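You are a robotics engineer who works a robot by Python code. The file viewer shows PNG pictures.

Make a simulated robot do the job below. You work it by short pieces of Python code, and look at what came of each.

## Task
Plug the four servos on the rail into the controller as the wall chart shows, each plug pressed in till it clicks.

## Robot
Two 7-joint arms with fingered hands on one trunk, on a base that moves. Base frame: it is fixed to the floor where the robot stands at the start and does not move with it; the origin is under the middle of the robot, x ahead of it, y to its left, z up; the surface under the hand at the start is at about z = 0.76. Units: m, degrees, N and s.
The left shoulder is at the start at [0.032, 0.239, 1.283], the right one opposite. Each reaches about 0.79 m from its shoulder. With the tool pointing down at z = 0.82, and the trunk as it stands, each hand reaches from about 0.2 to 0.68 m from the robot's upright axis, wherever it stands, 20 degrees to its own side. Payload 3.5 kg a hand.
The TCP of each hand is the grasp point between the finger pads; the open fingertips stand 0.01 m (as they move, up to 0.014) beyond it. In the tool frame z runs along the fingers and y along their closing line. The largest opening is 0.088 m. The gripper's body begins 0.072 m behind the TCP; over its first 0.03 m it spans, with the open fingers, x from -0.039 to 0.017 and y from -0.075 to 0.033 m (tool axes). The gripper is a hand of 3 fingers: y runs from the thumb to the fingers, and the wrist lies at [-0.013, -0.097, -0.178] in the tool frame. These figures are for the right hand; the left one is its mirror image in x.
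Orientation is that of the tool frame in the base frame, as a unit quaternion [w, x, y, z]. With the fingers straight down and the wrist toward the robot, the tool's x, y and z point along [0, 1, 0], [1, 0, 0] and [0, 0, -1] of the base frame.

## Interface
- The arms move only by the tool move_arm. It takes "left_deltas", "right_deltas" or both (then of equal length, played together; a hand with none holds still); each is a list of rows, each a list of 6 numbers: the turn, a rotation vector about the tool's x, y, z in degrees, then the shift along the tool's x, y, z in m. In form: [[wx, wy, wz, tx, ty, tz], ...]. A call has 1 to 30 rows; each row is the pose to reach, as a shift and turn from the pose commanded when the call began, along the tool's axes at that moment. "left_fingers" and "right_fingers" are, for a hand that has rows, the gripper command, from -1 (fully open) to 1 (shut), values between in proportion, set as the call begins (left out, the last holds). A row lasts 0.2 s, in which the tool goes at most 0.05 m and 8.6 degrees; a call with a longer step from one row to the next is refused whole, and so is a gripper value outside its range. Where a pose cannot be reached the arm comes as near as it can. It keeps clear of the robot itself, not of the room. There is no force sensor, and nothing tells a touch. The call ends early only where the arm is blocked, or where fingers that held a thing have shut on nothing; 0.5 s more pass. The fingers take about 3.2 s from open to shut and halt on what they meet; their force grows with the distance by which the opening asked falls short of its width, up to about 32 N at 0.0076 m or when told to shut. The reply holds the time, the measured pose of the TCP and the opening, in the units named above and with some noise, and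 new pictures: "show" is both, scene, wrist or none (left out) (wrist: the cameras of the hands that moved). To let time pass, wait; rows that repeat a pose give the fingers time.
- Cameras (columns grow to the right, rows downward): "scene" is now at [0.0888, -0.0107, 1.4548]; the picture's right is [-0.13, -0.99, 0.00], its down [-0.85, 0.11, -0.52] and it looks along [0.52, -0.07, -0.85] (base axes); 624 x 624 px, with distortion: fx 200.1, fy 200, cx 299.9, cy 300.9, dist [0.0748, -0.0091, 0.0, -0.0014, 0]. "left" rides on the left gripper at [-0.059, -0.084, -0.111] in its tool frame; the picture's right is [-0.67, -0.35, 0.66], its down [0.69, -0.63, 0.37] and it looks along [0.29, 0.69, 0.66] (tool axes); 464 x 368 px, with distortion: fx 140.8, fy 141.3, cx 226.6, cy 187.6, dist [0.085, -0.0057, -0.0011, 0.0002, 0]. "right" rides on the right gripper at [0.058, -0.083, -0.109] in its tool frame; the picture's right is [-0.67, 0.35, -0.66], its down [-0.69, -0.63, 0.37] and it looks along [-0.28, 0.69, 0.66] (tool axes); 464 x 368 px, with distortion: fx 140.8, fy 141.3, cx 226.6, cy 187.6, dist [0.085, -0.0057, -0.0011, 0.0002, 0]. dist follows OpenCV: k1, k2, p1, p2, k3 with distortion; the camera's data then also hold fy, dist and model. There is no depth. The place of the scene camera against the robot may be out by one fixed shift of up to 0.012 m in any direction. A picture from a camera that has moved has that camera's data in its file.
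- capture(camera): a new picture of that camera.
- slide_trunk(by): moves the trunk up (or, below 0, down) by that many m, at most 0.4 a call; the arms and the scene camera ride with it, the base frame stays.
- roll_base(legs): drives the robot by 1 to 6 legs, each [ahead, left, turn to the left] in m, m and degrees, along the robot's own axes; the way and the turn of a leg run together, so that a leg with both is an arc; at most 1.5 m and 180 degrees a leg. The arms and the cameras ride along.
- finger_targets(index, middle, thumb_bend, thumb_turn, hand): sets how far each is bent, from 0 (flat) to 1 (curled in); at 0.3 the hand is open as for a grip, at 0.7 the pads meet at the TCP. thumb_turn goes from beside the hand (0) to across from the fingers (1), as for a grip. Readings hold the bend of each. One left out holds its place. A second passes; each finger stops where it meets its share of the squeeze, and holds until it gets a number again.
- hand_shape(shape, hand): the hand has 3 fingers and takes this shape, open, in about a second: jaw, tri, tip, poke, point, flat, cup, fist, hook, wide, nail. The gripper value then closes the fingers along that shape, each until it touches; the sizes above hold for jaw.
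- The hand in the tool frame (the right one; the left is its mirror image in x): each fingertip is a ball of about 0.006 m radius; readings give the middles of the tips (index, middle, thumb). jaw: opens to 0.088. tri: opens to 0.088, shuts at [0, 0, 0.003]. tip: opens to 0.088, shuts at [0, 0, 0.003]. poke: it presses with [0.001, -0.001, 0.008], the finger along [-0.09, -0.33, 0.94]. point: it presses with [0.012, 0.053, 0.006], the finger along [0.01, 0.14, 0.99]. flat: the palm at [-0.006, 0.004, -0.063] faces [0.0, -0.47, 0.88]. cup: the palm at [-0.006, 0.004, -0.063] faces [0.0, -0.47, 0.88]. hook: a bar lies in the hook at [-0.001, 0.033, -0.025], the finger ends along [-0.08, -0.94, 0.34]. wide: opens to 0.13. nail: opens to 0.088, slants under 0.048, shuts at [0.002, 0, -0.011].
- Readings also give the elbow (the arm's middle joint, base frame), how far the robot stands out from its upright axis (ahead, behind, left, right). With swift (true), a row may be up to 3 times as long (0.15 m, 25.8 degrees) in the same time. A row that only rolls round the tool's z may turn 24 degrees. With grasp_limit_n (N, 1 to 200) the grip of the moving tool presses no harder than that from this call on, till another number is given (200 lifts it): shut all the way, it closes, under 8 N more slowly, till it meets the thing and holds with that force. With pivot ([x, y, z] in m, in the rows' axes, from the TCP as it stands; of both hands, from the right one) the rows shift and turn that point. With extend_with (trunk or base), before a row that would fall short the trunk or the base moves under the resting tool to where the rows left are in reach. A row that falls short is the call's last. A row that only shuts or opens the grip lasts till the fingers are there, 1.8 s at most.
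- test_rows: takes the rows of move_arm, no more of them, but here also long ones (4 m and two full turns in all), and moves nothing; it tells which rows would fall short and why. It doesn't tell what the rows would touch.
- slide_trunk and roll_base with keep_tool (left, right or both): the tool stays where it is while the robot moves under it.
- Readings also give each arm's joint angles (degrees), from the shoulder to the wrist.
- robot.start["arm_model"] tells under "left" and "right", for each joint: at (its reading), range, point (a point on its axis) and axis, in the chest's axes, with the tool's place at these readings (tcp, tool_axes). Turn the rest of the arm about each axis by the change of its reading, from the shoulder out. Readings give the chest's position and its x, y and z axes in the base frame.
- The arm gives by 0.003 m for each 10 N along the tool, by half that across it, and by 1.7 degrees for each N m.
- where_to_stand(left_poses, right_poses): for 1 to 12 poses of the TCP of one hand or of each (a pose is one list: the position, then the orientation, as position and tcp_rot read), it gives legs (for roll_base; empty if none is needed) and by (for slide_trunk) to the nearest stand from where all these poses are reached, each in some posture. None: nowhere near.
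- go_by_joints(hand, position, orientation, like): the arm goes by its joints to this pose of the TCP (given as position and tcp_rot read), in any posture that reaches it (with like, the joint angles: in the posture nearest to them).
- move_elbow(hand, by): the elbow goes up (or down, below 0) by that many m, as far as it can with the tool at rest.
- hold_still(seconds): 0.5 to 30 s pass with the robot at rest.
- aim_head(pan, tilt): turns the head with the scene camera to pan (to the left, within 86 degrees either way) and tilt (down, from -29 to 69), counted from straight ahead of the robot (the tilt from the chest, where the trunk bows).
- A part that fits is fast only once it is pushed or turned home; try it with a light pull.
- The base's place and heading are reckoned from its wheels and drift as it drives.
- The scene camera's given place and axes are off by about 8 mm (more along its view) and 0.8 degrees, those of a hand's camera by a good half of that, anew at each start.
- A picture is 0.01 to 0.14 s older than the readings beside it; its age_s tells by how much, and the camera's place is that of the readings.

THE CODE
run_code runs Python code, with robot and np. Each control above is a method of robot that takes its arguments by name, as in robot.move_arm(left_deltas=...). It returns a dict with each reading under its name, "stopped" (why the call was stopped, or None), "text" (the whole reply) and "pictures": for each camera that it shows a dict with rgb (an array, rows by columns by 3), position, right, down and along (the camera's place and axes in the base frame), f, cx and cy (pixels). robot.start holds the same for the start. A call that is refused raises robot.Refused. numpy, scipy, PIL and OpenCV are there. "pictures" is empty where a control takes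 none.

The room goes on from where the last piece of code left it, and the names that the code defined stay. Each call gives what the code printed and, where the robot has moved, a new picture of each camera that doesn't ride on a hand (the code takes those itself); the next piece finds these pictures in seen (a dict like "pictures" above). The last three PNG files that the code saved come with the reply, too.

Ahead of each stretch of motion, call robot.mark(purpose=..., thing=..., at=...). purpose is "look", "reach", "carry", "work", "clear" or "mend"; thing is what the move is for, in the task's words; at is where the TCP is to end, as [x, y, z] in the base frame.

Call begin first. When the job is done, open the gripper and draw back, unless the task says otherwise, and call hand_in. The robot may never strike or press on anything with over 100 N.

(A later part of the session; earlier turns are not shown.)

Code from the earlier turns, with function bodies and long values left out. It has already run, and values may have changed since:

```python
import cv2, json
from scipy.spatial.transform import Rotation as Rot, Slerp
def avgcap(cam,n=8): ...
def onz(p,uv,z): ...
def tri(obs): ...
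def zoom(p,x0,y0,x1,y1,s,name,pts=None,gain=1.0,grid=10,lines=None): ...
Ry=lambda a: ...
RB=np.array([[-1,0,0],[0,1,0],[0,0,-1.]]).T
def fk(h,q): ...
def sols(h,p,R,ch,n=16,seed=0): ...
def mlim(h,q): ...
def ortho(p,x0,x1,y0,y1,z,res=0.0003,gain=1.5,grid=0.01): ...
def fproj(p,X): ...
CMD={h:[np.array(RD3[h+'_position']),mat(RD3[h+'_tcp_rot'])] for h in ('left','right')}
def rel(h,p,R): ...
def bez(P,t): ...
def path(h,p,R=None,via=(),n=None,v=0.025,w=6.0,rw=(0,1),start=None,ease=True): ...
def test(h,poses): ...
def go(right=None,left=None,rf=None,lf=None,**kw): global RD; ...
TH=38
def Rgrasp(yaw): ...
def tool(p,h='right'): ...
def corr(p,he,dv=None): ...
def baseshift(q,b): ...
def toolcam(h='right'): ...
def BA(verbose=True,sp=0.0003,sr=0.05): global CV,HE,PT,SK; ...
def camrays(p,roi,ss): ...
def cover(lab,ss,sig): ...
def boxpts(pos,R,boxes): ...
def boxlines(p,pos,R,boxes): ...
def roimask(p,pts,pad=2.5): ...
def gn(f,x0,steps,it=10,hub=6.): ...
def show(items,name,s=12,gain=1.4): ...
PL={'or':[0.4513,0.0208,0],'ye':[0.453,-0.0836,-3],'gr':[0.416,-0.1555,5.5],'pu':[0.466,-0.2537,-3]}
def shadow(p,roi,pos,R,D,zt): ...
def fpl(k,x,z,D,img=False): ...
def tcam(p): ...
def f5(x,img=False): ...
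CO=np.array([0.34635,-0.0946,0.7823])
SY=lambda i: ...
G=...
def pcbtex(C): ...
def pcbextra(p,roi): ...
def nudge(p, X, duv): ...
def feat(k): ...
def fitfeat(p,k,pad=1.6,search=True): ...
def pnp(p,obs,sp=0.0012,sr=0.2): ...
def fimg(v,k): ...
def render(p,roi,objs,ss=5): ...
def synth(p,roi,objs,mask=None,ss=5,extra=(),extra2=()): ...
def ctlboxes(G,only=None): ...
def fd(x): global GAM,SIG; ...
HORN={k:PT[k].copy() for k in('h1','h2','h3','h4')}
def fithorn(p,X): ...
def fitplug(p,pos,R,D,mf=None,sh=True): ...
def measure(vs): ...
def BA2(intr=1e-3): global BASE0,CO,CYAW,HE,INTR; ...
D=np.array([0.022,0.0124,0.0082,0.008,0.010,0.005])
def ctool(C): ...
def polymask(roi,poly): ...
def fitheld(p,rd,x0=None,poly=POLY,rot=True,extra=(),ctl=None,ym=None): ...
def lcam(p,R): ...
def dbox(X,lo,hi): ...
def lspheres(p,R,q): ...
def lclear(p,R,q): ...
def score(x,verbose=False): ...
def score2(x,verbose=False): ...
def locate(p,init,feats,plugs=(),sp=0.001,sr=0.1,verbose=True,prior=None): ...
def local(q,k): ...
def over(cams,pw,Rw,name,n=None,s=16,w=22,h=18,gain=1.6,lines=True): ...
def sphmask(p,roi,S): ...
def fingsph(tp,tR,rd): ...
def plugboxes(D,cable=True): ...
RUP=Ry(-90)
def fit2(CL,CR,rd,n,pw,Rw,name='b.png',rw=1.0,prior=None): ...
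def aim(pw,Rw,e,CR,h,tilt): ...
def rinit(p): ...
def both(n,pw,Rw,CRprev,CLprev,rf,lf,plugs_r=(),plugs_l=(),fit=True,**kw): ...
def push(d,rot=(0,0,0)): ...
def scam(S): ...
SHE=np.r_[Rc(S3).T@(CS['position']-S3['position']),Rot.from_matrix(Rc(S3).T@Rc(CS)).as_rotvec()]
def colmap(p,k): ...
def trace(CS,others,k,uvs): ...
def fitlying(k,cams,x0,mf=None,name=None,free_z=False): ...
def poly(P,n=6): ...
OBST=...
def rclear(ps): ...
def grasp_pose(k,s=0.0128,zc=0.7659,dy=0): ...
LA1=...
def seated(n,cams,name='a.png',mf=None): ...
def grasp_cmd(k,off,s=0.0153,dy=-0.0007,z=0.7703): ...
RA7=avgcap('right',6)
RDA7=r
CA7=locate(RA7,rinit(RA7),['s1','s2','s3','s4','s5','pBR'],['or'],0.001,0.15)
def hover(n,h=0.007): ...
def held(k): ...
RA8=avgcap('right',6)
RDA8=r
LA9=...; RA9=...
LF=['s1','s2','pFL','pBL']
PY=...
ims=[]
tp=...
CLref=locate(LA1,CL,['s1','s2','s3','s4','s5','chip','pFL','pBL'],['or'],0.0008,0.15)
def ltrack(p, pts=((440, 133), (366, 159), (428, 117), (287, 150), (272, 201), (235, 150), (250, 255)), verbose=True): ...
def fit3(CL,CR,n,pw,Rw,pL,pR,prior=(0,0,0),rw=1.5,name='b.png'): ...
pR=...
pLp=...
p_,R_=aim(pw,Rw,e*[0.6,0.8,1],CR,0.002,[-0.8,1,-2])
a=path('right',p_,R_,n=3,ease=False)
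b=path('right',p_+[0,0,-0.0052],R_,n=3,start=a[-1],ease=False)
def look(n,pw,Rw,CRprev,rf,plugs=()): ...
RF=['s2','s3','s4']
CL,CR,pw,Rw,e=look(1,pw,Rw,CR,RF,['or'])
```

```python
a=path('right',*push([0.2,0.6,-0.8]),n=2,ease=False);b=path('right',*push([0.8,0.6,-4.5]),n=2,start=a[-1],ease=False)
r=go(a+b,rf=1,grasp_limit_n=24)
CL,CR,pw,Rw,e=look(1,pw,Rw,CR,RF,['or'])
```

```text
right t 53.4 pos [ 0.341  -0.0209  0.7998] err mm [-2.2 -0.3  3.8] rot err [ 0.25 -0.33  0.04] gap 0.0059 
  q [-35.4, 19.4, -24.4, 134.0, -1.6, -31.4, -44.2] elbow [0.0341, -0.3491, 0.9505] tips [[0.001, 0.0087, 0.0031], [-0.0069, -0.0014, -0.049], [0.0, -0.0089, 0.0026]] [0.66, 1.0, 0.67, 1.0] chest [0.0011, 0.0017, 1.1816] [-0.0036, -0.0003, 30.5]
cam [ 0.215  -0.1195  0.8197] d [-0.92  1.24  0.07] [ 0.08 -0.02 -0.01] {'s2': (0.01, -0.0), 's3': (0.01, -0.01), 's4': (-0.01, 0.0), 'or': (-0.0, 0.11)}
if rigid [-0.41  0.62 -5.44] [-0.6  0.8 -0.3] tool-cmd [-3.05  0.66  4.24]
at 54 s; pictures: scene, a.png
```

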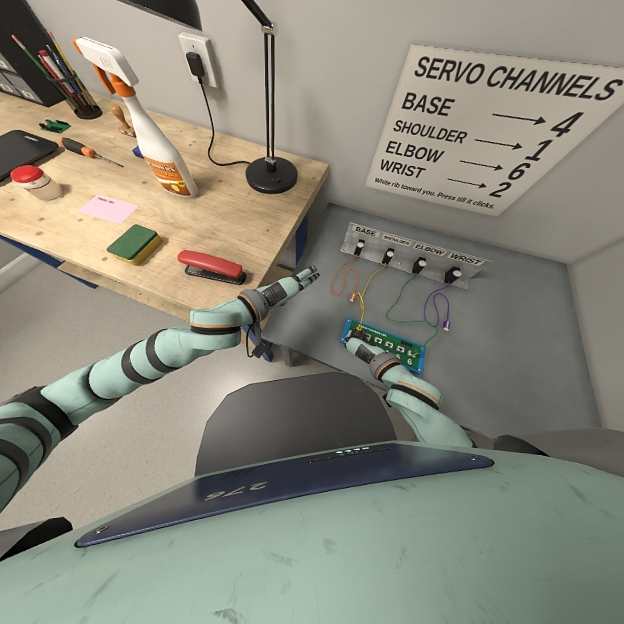

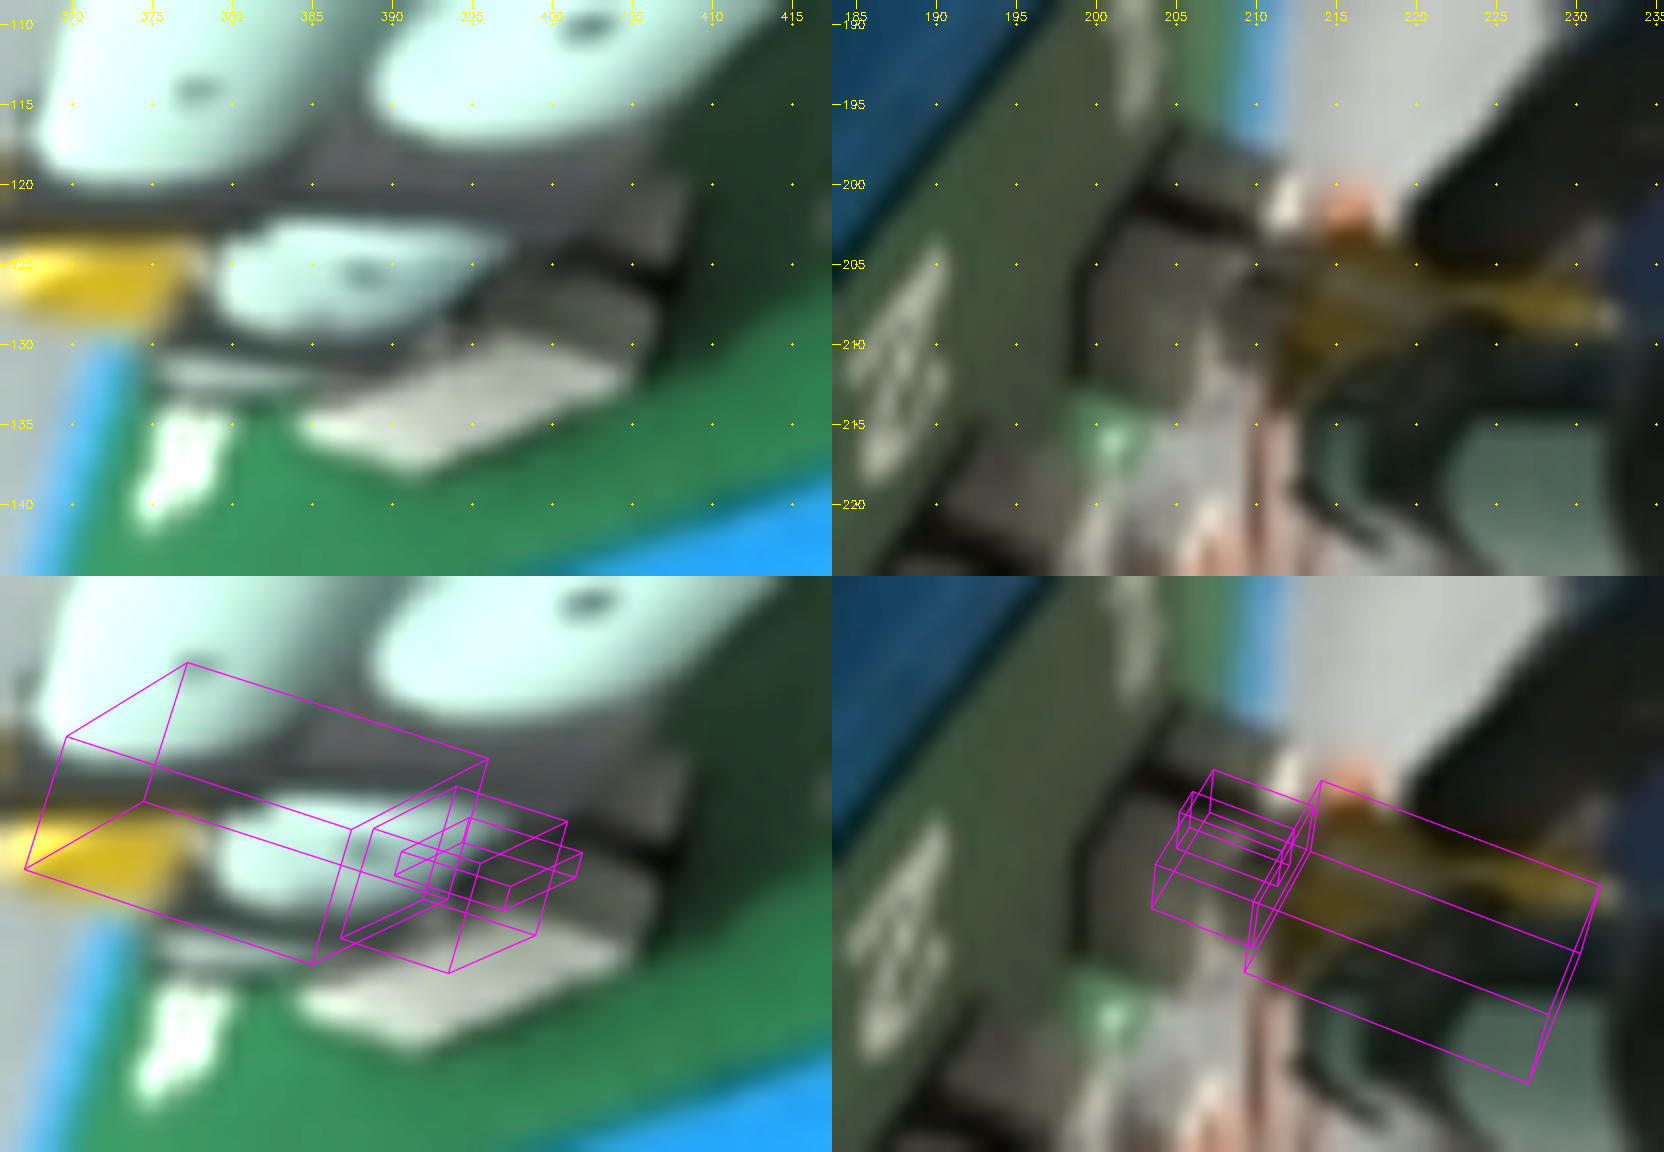

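```python
r=go(path('right',*push([1.0,-0.9,-6.5],[1,0,0]),n=3),rf=1,grasp_limit_n=28)
CL,CR,pw,Rw,e=look(1,pw,Rw,CR,RF,['or'])
over([CL,CR],CO+[0,SY(1),0],RUP,'a.png',w=26,gain=2.1)
```

```text
right t 54.4 pos [ 0.3401 -0.0211  0.7957] err mm [-4.1  0.8  6.2] rot err [-0.08 -0.37  0.24] gap 0.0058 
  q [-35.4, 19.6, -24.2, 132.8, -1.9, -29.3, -44.2] elbow [0.0329, -0.3488, 0.9497] tips [[0.001, 0.0087, 0.0031], [-0.0069, -0.0014, -0.049], [0.0, -0.0089, 0.0026]] [0.66, 1.0, 0.67, 1.0] chest [0.0002, 0.0012, 1.1813] [-0.0036, -0.0002, 30.5]
cam [ 0.2146 -0.1201  0.8143] d [ 0.12 -0.38  0.48] [ 0.05 -0.01 -0.11] {'s2': (0.03, 0.03), 's3': (-0.02, -0.04), 's4': (-0.0, 0.01), 'or': (-0.06, 0.04)}
if rigid [-0.51  0.04 -9.75] [ 0.1  0.9 -0.5] tool-cmd [-4.13  1.1   6.44]
at 54 s; pictures: scene, a.png
```

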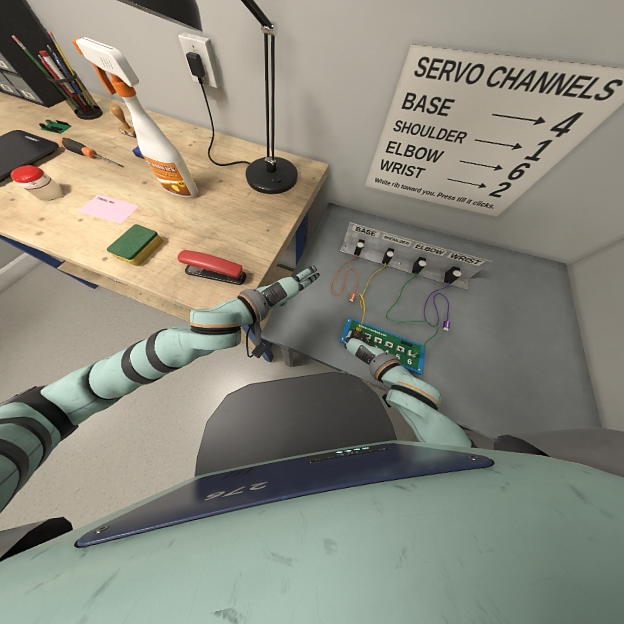

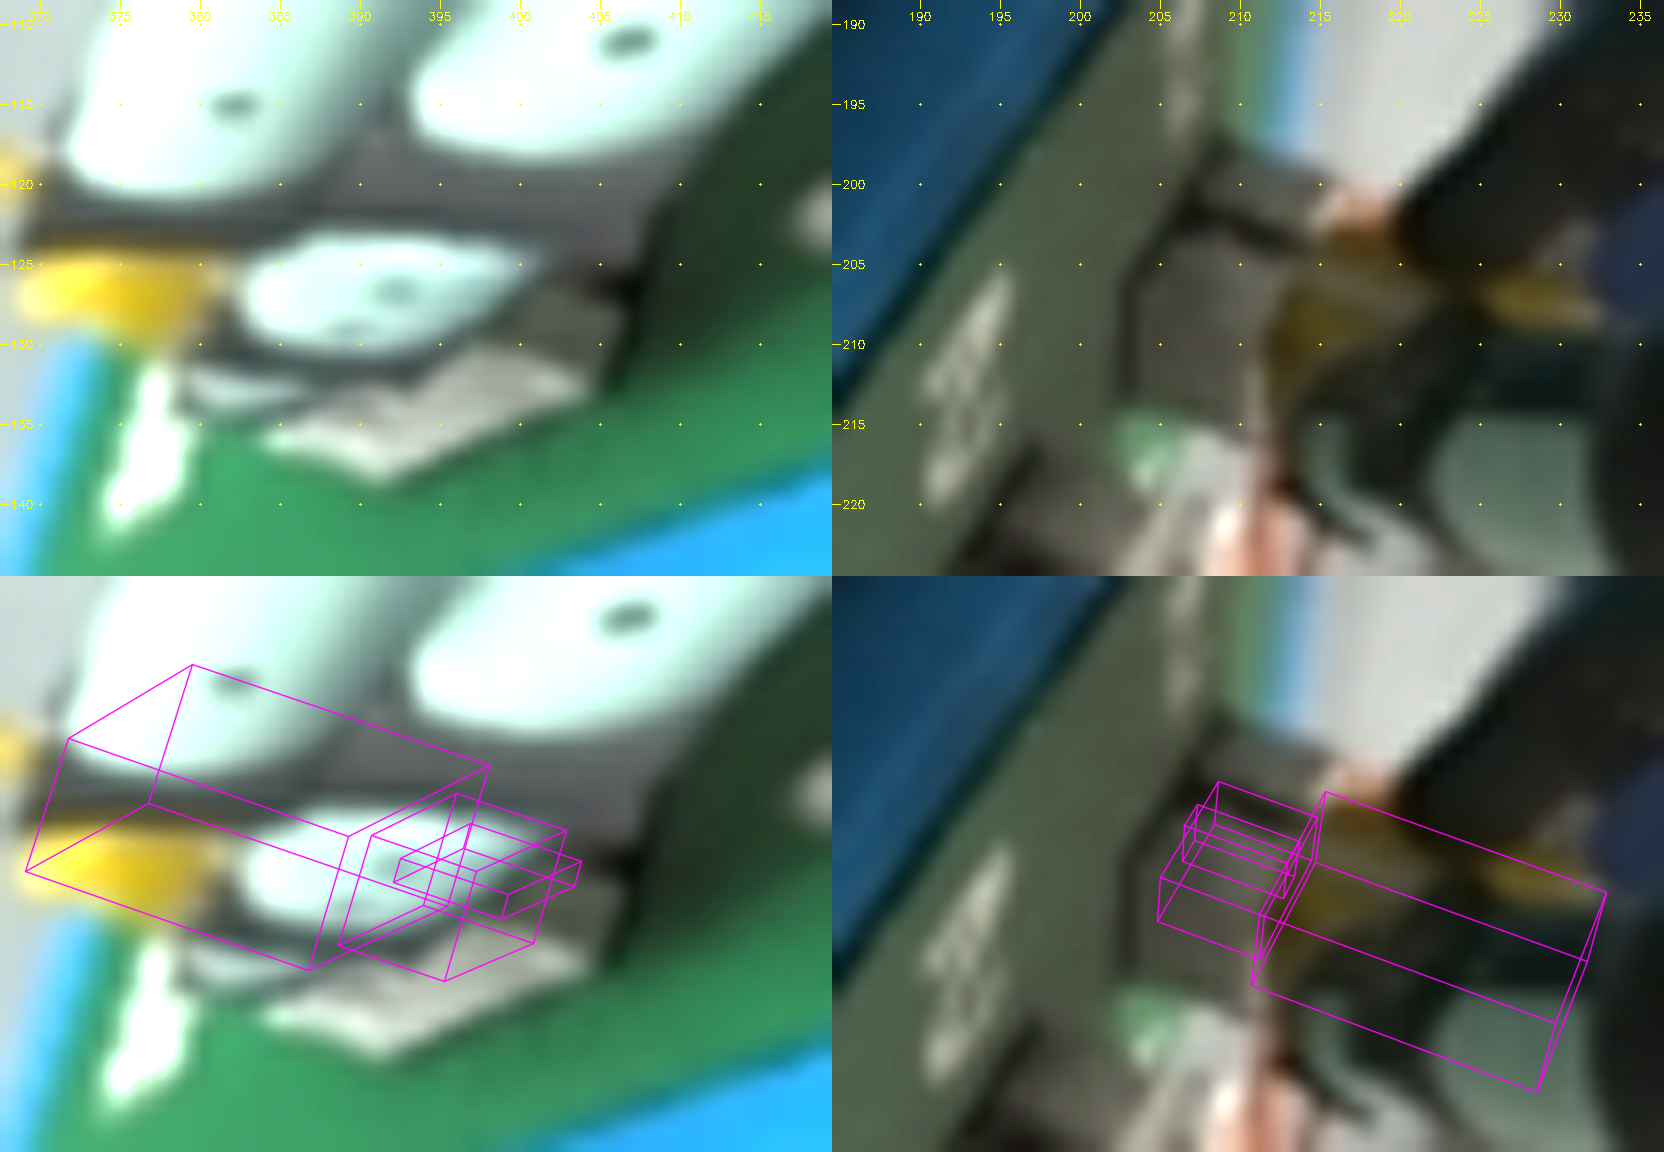

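```python
r=go(path('right',*push([-1.6,0.2,8.4]),n=5),rf=1,grasp_limit_n=18)
CL,CR,pw,Rw,e=look(1,pw,Rw,CR,RF,['or'])
over([CL,CR],CO+[0,SY(1),0],RUP,'a.png',w=26,gain=2.0)
S4=avgcap('scene',6);zoom(S4,320,230,420,350,9,'c.png');zoom(CL,260,80,400,230,7,'b.png',gain=1.3)
```

```text
right t 55.9 pos [ 0.3412 -0.0221  0.7991] err mm [-1.4 -0.4  1.2] rot err [-0.39 -0.12  0.09] gap 0.0062 
  q [-35.5, 19.9, -24.2, 134.0, -1.4, -30.7, -43.9] elbow [0.034, -0.3467, 0.9518] tips [[0.002, 0.01, 0.0042], [-0.0069, -0.0014, -0.049], [0.003, -0.0103, 0.0034]] [0.66, 1.0, 0.67, 1.0] chest [0.0025, 0.0016, 1.1819] [-0.0035, -0.0002, 30.5]
cam [ 0.2155 -0.1207  0.8184] d [-1.21  0.22  1.21] [ 0.02 -0.07  0.02] {'s2': (-0.01, 0.01), 's3': (0.02, -0.03), 's4': (-0.01, 0.02), 'or': (0.04, 0.03)}
if rigid [ 0.11 -0.51 -6.36] [-0.1  1.  -0.4] tool-cmd [-1.85  0.42  1.45]
at 56 s; pictures: scene, a.png, c.png, b.png
```

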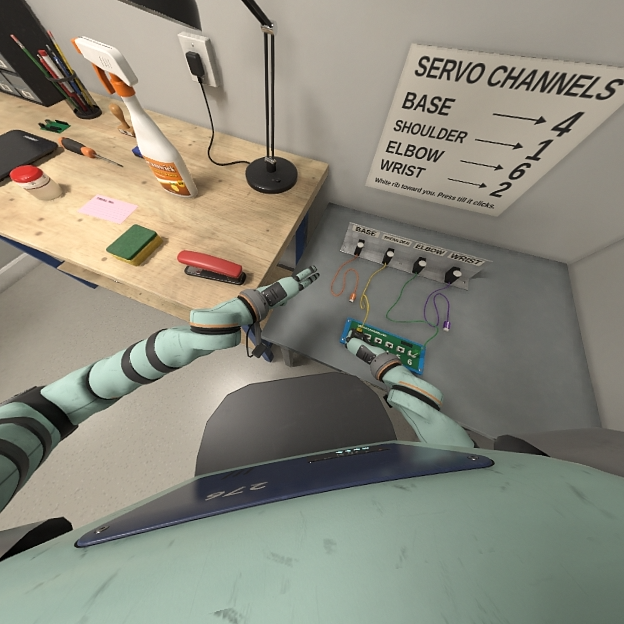

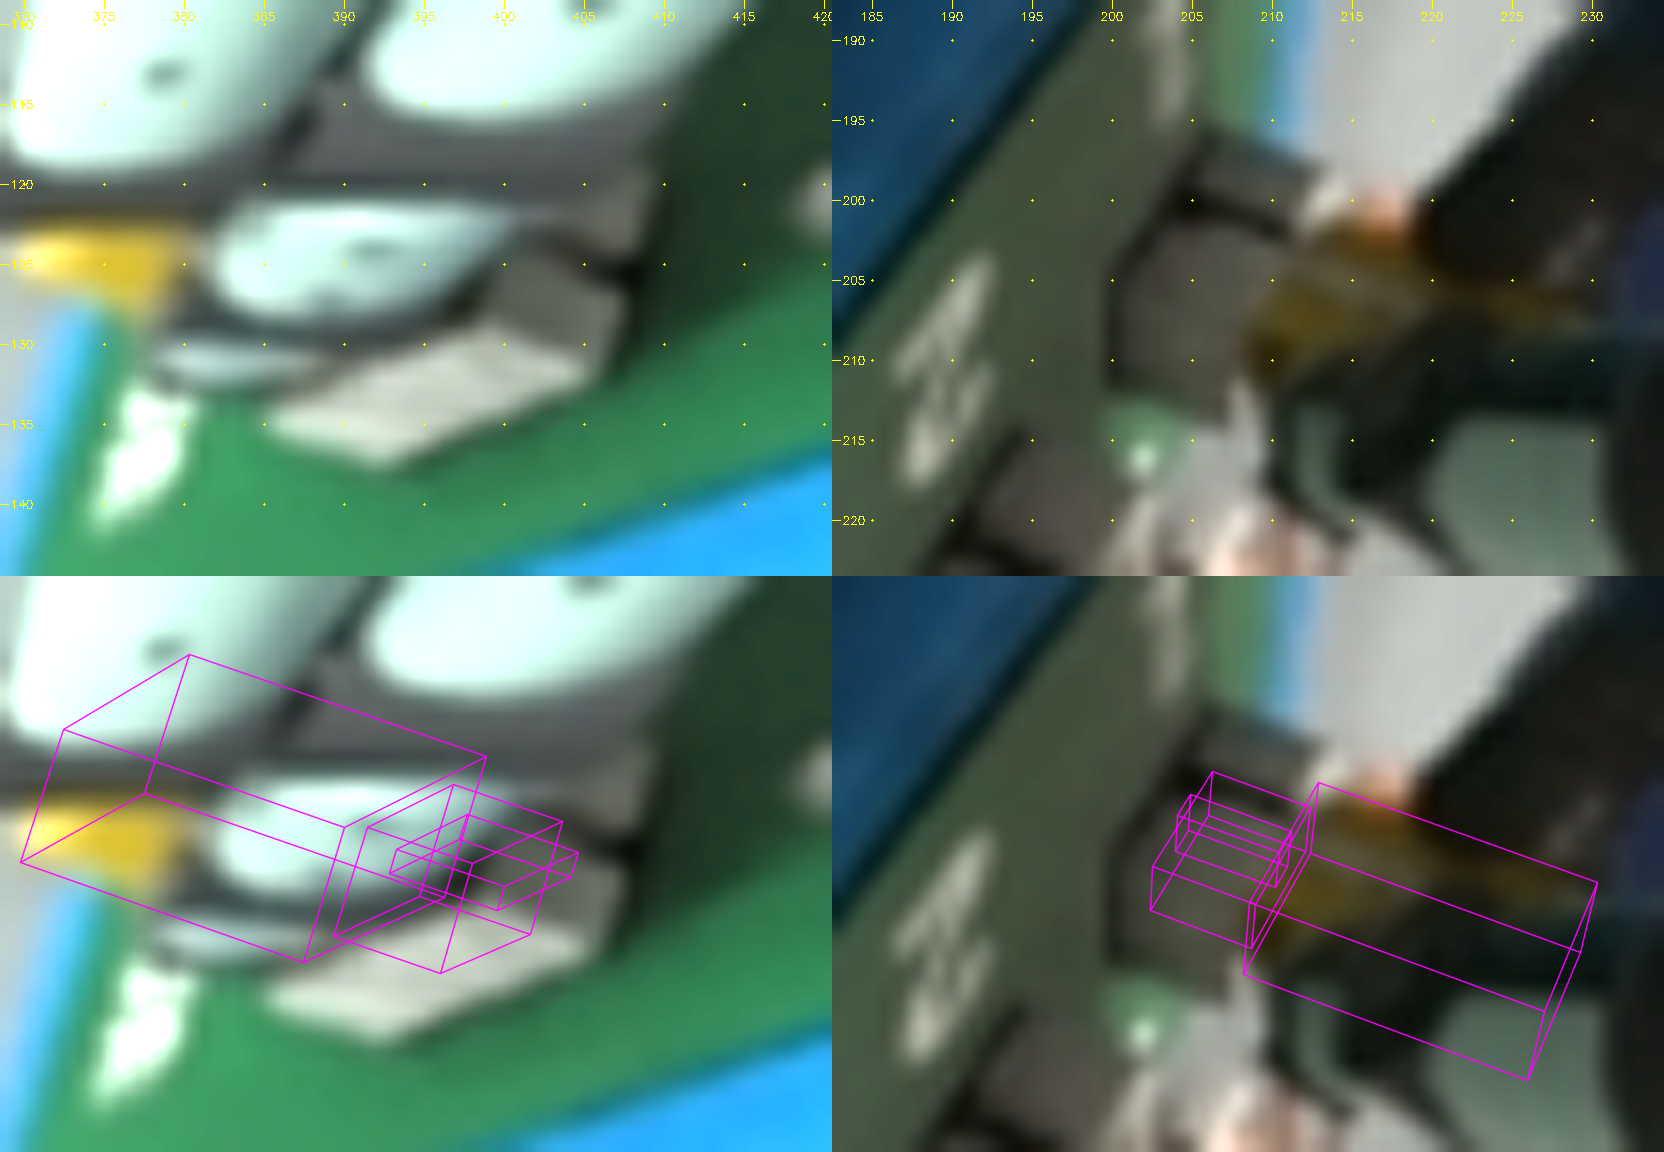

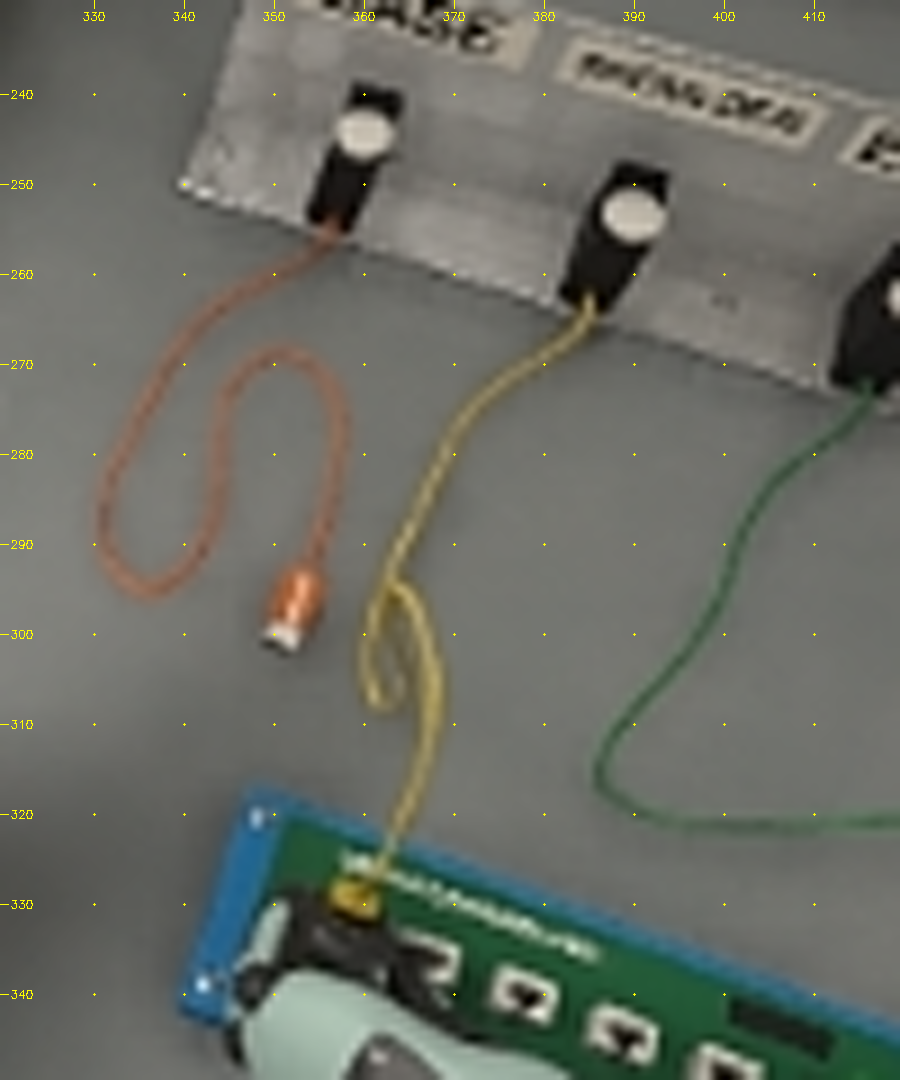

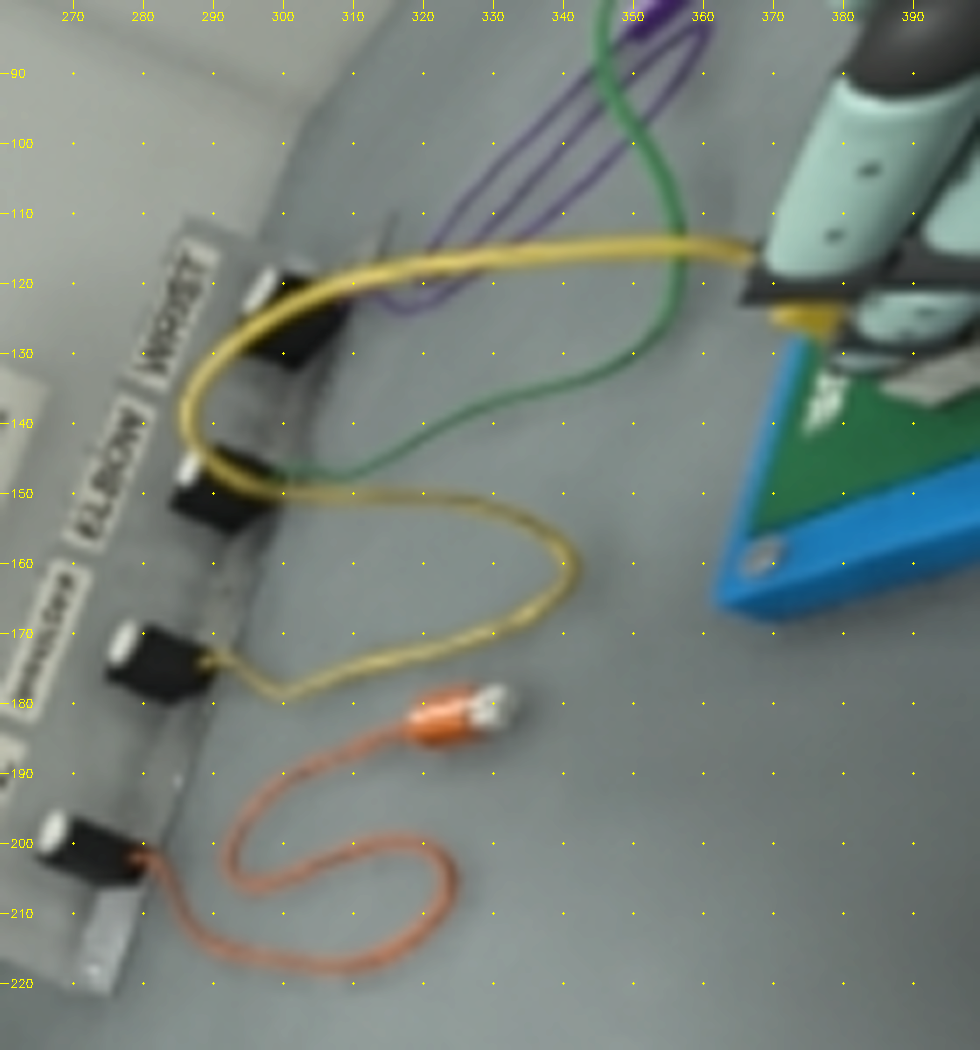

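```python
CS=corr(S4,SHE);print(fproj(CS,HORN['h1']),fproj(CS,np.r_[PL['or'][:2],.768]))
CS=nudge(CS,HORN['h1'],np.array([360.2,244.3])-fproj(CS,HORN['h1'])[0])
trace(CS,[CL,CR],'ye',[(366,286),(361.5,297),(360.2,304),(362.5,308),(363.5,304),(363.2,295),(366,298),(367.7,305),(367.3,312),(365,319),(362,326)])
for a,b in [((363.3,294.5),(288,144)),((367.5,303),(289,131)),((367.3,312),(305,122)),((364.5,320),(335,116))]:print(tri([(CS,a),(CL,b)]))
print(fitlying('or',[CS,CL],PL['or']),PL['or'])
```

```text
[[359.7595 244.3603]] [[351.424  298.8153]]
(366, 286) [ 0.5137 -0.0086  0.767 ] 0.38
(361.5, 297) [0.4071 0.0071 0.869 ] 0.62
(360.2, 304) [0.3767 0.0071 0.886 ] 0.39
(362.5, 308) [ 0.3722 -0.0019  0.879 ] 0.58
(363.5, 304) [ 0.3827 -0.001   0.881 ] 0.62
(363.2, 295) [0.4102 0.0056 0.876 ] 0.76
(366, 298) [ 0.4002 -0.0021  0.883 ] 0.53
(367.7, 305) [ 0.3869 -0.0121  0.876 ] 0.67
(367.3, 312) [ 0.3738 -0.0179  0.865 ] 0.77
(365, 319) [ 0.3609 -0.0203  0.849 ] 0.62
(362, 326) [ 0.3506 -0.0225  0.824 ] 0.45
(array([0.4128, 0.0054, 0.8741]), [array([0., 0.]), array([-0.,  0.])])
(array([ 0.3905, -0.0058,  0.8849]), [array([-0.8, -1.6]), array([ 2.3, -2.5])])
(array([ 0.373 , -0.0141,  0.8727]), [array([-0.6, -1.5]), array([ 2.4, -2.5])])
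(array([ 0.3594, -0.0206,  0.8452]), [array([0. , 0.1]), array([-0.2,  0.2])])
or [ 0.4504  0.0205 -2.2395  0.7646  0.      0.    ] 2.8 [0.0001 0.0001 0.3196]
[ 0.4504  0.0205 -2.2395  0.7646  0.      0.    ] [ 0.4504  0.0204 -2.727 ]
at 56 s; pictures: none, as the robot has not moved
```

```python
for a,b in [((363.5,299),(305,150)),((363.7,304),(325,151)),((362,308),(341,160)),((360.3,302),(334,168))]:print(tri([(CS,a),(CL,b)]))
OBST['ye']=poly([[0.346,-0.02,0.81],[0.3506,-0.0225,0.824],[0.36,-0.0205,0.847],[0.374,-0.016,0.869],[0.389,-0.008,0.88],[0.412,0.005,0.875],[0.425,0.0,0.845],[0.432,-0.012,0.80],[0.435,-0.018,0.77]])
PLUGGED=[6,1]
p0,R0_=CMD['right'];off=np.array([-0.0016,0,0.0024])
g,Rg=grasp_cmd('or',off,s=0.0148,dy=-0.0003);hv=g+[0.006,0,0.02]
def spl(P,Rs,n):
    # smooth curve through way points (position, orientation), evenly paced
    from scipy.interpolate import PchipInterpolator,CubicSpline
    P=np.array(P,float);rv=np.array([Rot.from_matrix(R@Rs[0].T).as_rotvec() for R in Rs])
    d=np.maximum(np.linalg.norm(np.diff(P,axis=0),axis=1)/0.022,np.degrees(np.linalg.norm(np.diff(rv,axis=0),axis=1))/7.);s=np.r_[0,np.cumsum(d)]
    fp=CubicSpline(s,P,bc_type='natural');fr=PchipInterpolator(s,rv)
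    w=np.ones(n);w[0]=.55;w[-1]=.4;w[-2]=.75;u=np.cumsum(w)/w.sum()*s[-1]
    out=[(fp(x),Rot.from_rotvec(fr(x)).as_matrix()@Rs[0]) for x in u];o=[(P[0],Rs[0])]+out
    print('max step',max(np.linalg.norm(a[0]-b[0]) for a,b in zip(o[:-1],o[1:])).round(3),np.round(max(np.degrees(Rot.from_matrix(a[1].T@b[1]).magnitude()) for a,b in zip(o[:-1],o[1:])),1))
    return out
Rt=lambda a:Ry(TH-90+a)@RB
a=[(p0+[0,0,-0.0015],R0_)]*2+[(p0+[-0.001,0,-0.0015],R0_)]+path('right',p0+[-0.022,0,0.006],n=3,ease=False)
b=spl([a[-1][0],[0.317,-0.05,0.812],[0.338,-0.085,0.818],[0.40,-0.088,0.822],[0.46,-0.072,0.822],[0.485,-0.02,0.812],hv],[R0_,Rt(0),Rt(3),Rt(25),Rt(58),Rt(80),Rg],20)
t=test('right',a+b);print(t);rclear(a+b)
```

```text
(array([ 0.4217, -0.0031,  0.839 ]), [array([-0.1, -0.1]), array([ 0.2, -0.2])])
(array([ 0.4238, -0.0141,  0.806 ]), [array([0.3, 0.7]), array([-1.2,  0.9])])
(array([ 0.432 , -0.0174,  0.7678]), [array([0. , 0.1]), array([-0.1,  0.1])])
(array([ 0.4516, -0.0087,  0.7628]), [array([0.2, 0.5]), array([-0.8,  0.6])])
max step 0.02 7.4
every row is in reach
right fingertips at the last pose, as now bent (base frame): [[0.468, 0.029, 0.787], [0.507, 0.016, 0.824], [0.467, 0.009, 0.789]]
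table  [25, 25, 25, 28, 30, 32, 36, 41, 45, 47, 48, 49, 50, 50, 51, 51, 51, 50, 50, 49, 48, 44, 38, 29, 21, 17]
ctl    [1, 1, 1, 5, 9, 15, 19, 24, 24, 23, 25, 31, 37, 41, 48, 55, 63, 70, 77, 85, 92, 96, 94, 87, 80, 77]
plug   [4, 4, 4, 5, 9, 15, 13, 14, 19, 29, 32, 35, 41, 52, 65, 77, 88, 97, 104, 111, 119, 124, 125, 120, 115, 112]
gr     [101, 101, 102, 108, 112, 115, 107, 92, 73, 54, 44, 44, 52, 47, 43, 43, 45, 49, 56, 67, 81, 94, 106, 116, 121, 124]
ye     [13, 13, 13, 16, 19, 23, 19, 20, 26, 31, 27, 19, 17, 23, 32, 32, 32, 34, 37, 41, 41, 43, 46, 38, 32, 30]
rail   [266, 266, 267, 273, 280, 288, 291, 292, 286, 273, 257, 239, 222, 206, 190, 176, 163, 151, 139, 123, 107, 91, 72, 55, 46, 42]
left   [153, 153, 153, 153, 154, 156, 161, 170, 178, 184, 184, 179, 174, 171, 172, 173, 176, 177, 177, 176, 174, 172, 170, 168, 167, 167]
sh     [278, 278, 278, 273, 270, 268, 261, 251, 244, 240, 237, 236, 244, 259, 277, 298, 321, 345, 371, 400, 429, 457, 478, 493, 501, 505]
at 56 s; pictures: scene
```

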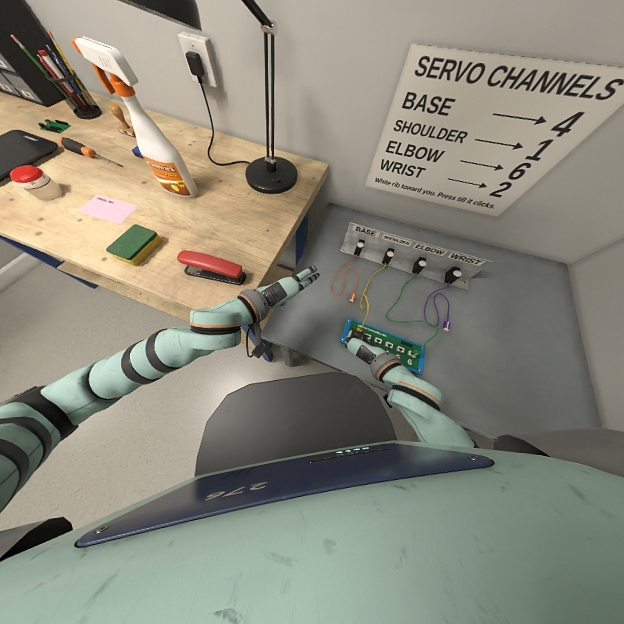

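```python
def release(thing,rf):
    p0,R0_=CMD['right'];robot.mark(purpose='clear',thing=thing,at=(p0+[-0.022,0,0.006]).tolist())
    a=[(p0+np.array(d)*1e-3,R0_) for d in ([0,0,-0.8],[0,0,-1.4],[0,0,-1.6],[-0.2,0,-1.6],[-1,0,-1.4],[-5,0,0],[-13,0,3],[-22,0,6])]
    return go(a,rf=rf)
r=release('SHOULDER servo plug',0.48)
robot.mark(purpose='reach',thing='BASE servo plug',at=hv.tolist())
r=go(b)
RB1=avgcap('right',8);LB1=avgcap('left',8);CL=ltrack(LB1)
CB1=locate(RB1,rinit(RB1),['s1','s2','pBL','pFL'],['or'],0.001,0.15);tp,tR=ctool(CB1);off=tp-CMD['right'][0];print(off*1e3)
zoom(RB1,0,120,330,368,4,'b.png',grid=20,gain=1.3)
_=seated(1,[CL,CB1])
```

```text
right t 59.0 pos [ 0.3214 -0.0235  0.8057] err mm [ 0.8 -1.8  1.8] rot err [-0.4   0.03  0.09] gap 0.0229 
  q [-39.5, 18.5, -26.2, 135.9, -4.6, -29.3, -45.1] elbow [0.0128, -0.349, 0.9634] tips [[0.0003, 0.0173, 0.0045], [-0.0072, -0.0029, -0.0399], [0.0, -0.0193, 0.0023]] [0.59, 0.93, 0.59, 1.0] chest [0.0017, 0.0012, 1.1816] [-0.0036, -0.0002, 30.5]
right t 63.4 pos [0.4709 0.0192 0.7878] err mm [-1.9 -0.2 -0.1] rot err [-0.01  0.43  0.19] gap 0.0229 
  q [31.7, 47.5, -35.0, 74.3, 133.1, -86.1, -14.6] elbow [0.3919, -0.2785, 0.9981] tips [[0.0003, 0.0184, 0.003], [-0.0072, -0.0029, -0.0399], [0.0, -0.0193, 0.0023]] [0.59, 0.93, 0.59, 1.0] chest [0.0046, 0.0017, 1.1817] [-0.0036, -0.0002, 30.5]
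(440, 133) [-0.32  0.03] 2.7; (366, 159) [-0.12  0.03] 1.2; (287, 150) [ 1.64 -0.61] 38.1; (272, 201) [ 0.07 -0.  ] 2.0; -> [-0.32 -0.04 -0.08] [ 0.03 -0.05  0.01]
cam [ 0.492  -0.0767  0.9168] d [-0.62 -1.92 -0.52] [-0.19 -0.15 -0.51] {'s1': (0.6, 0.31), 's2': (-0.18, -0.02), 'pBL': (-0.22, -0.09), 'pFL': (2.16, -0.75), 'or': (-0.46, -0.58)}
[-0.2182 -0.75    0.5712]
channel 1 body over socket mm [-0.13 -0.21 -0.35] tilt [ 1.1  0.4 -1.3] 5.09
at 63 s; pictures: scene, b.png, a.png
```

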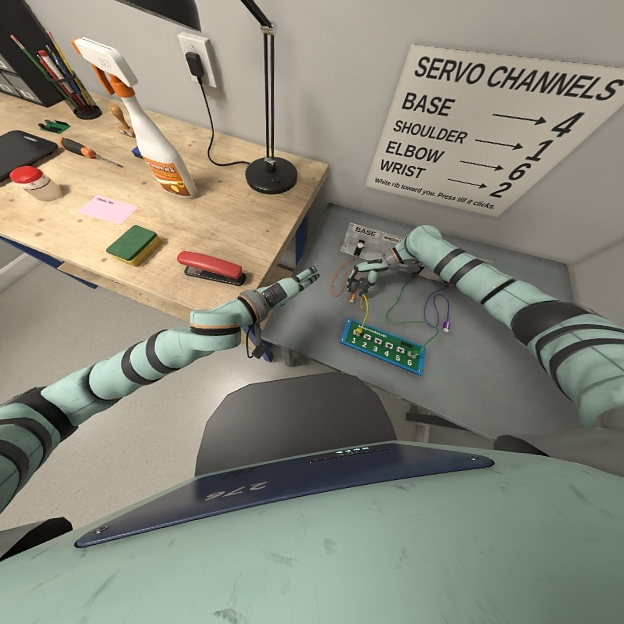

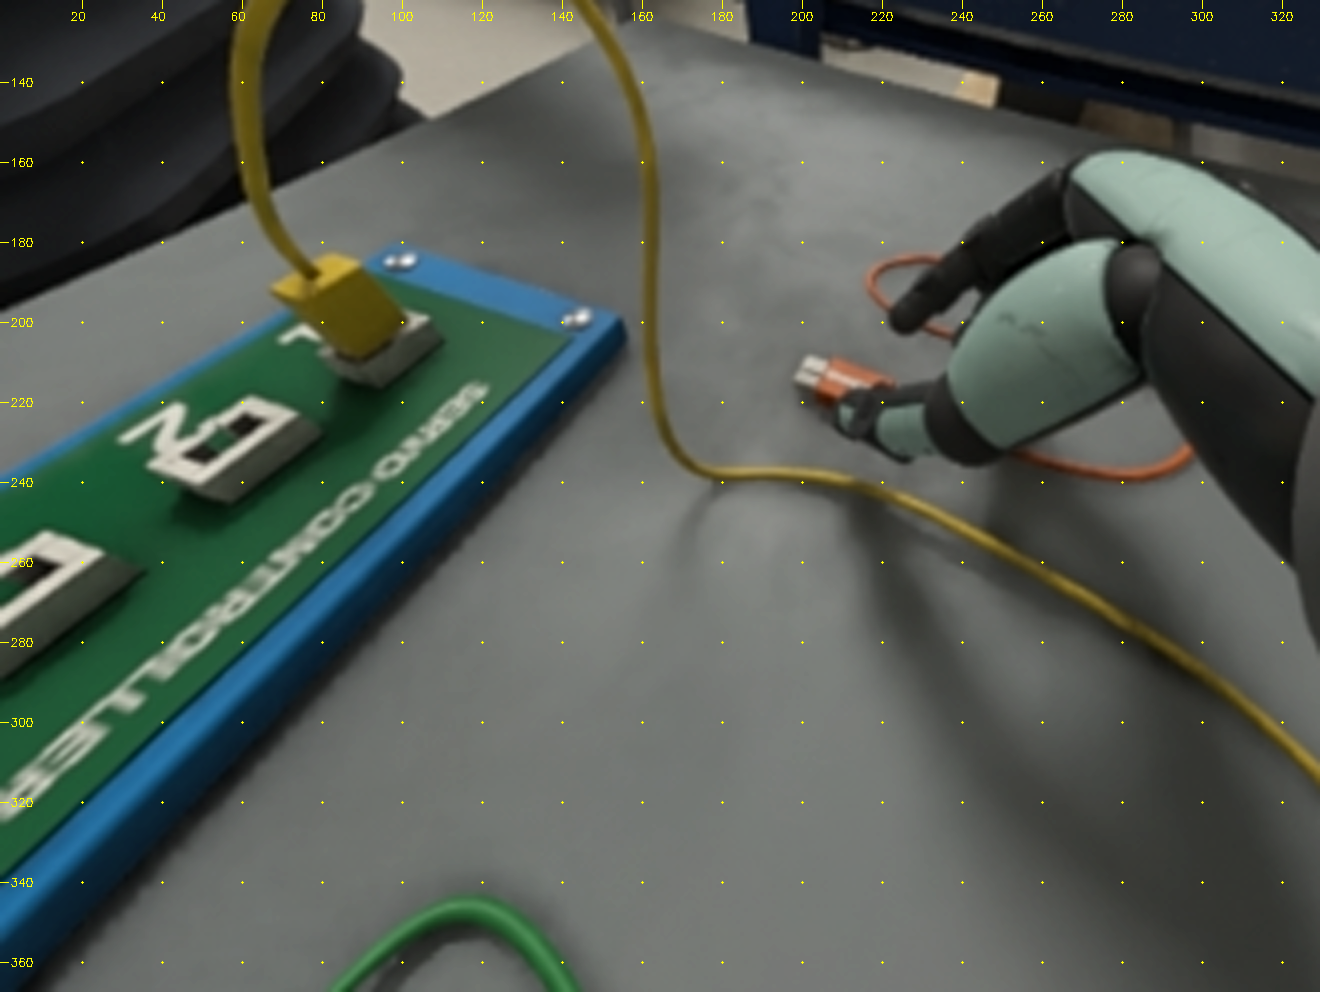

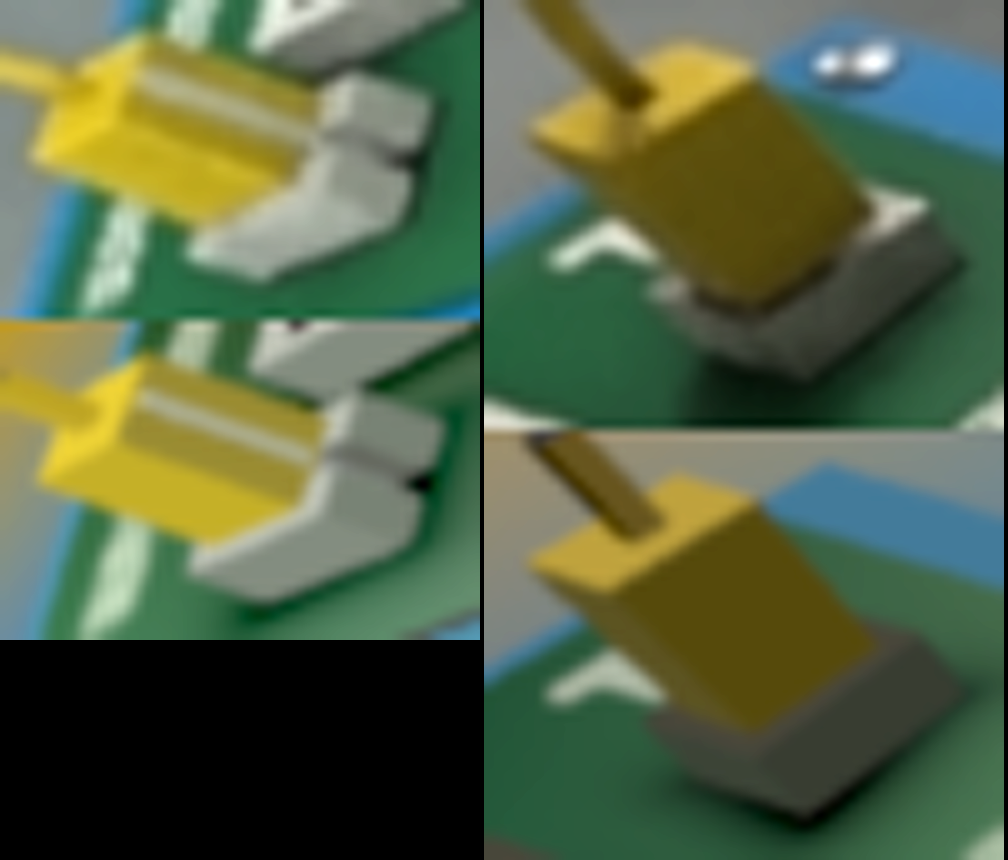

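```python
CB1=locate(RB1,rinit(RB1),['s2','pBL'],[],0.0008,0.1);tp,tR=ctool(CB1);off=tp-CMD['right'][0];print(off*1e3)
x=fitlying('or',[CB1],PL['or'],mf=[lambda c,roi:polymask(roi,[(193,203),(220,205),(221,214),(212,214.5),(206,219),(198,215.5),(193,214)])])
PL['or']=np.r_[x[:2],(x[2]+PL['or'][2])/2]
g,Rg=grasp_cmd('or',np.r_[off[:2],0.0025],s=0.0148,dy=-0.0002);print(g)
robot.mark(purpose='reach',thing='BASE servo plug',at=g.tolist())
r=go(path('right',g,Rg,via=[g+[0.001,0,0.008]],n=5))
RB2=avgcap('right',6);CB2=locate(RB2,rinit(RB2),['s2','pBL'],[],0.0008,0.1);tp,tR=ctool(CB2);print(tp,(tp-g)*1e3)
zoom(RB2,170,180,270,250,12,'a.png',gain=1.5,pts=fproj(tcam(RB2),np.array(r['right_fingertips'])))
if 0.7692<tp[2]<0.7712:
    r=go([(g+[0,0,0.0001],Rg)],rf=1,grasp_limit_n=14)
    RB3=avgcap('right',6);RDB3=r
    zoom(RB3,170,180,270,250,12,'b.png',gain=1.5,pts=fproj(tcam(RB3),np.array(r['right_fingertips'])))
```

```text
cam [ 0.4931 -0.0758  0.9169] d [ 0.41 -1.07 -0.42] [-0.08 -0.01 -0.01] {'s2': (-0.01, -0.01), 'pBL': (0.05, 0.14)}
[-0.3346  0.1896  0.9193]
or [ 0.4509  0.0209 -2.7985  0.7646  0.      0.    ] 0.95 [0.     0.     0.1559]
[0.466  0.0197 0.7678]
right t 64.6 pos [0.465  0.018  0.7705] err mm [-1.  -1.7  2.7] rot err [0.2  0.32 0.15] gap 0.0233 
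  q [30.7, 45.8, -35.1, 72.4, 131.7, -85.2, -16.9] elbow [0.3799, -0.2755, 0.9906] tips [[0.0003, 0.0184, 0.003], [-0.0072, -0.0029, -0.0399], [0.0012, -0.019, 0.0026]] [0.59, 0.93, 0.59, 1.0] chest [0.0042, 0.0013, 1.1818] [-0.0036, -0.0002, 30.5]
cam [ 0.4831 -0.0754  0.8968] d [-1.57  0.13 -2.55] [ 0.1  -0.06  0.14] {'s2': (0.03, 0.05), 'pBL': (-0.36, -0.64)}
[0.4627 0.0203 0.7689] [-3.279   0.5467  1.091 ]
at 65 s; pictures: scene, a.png
```

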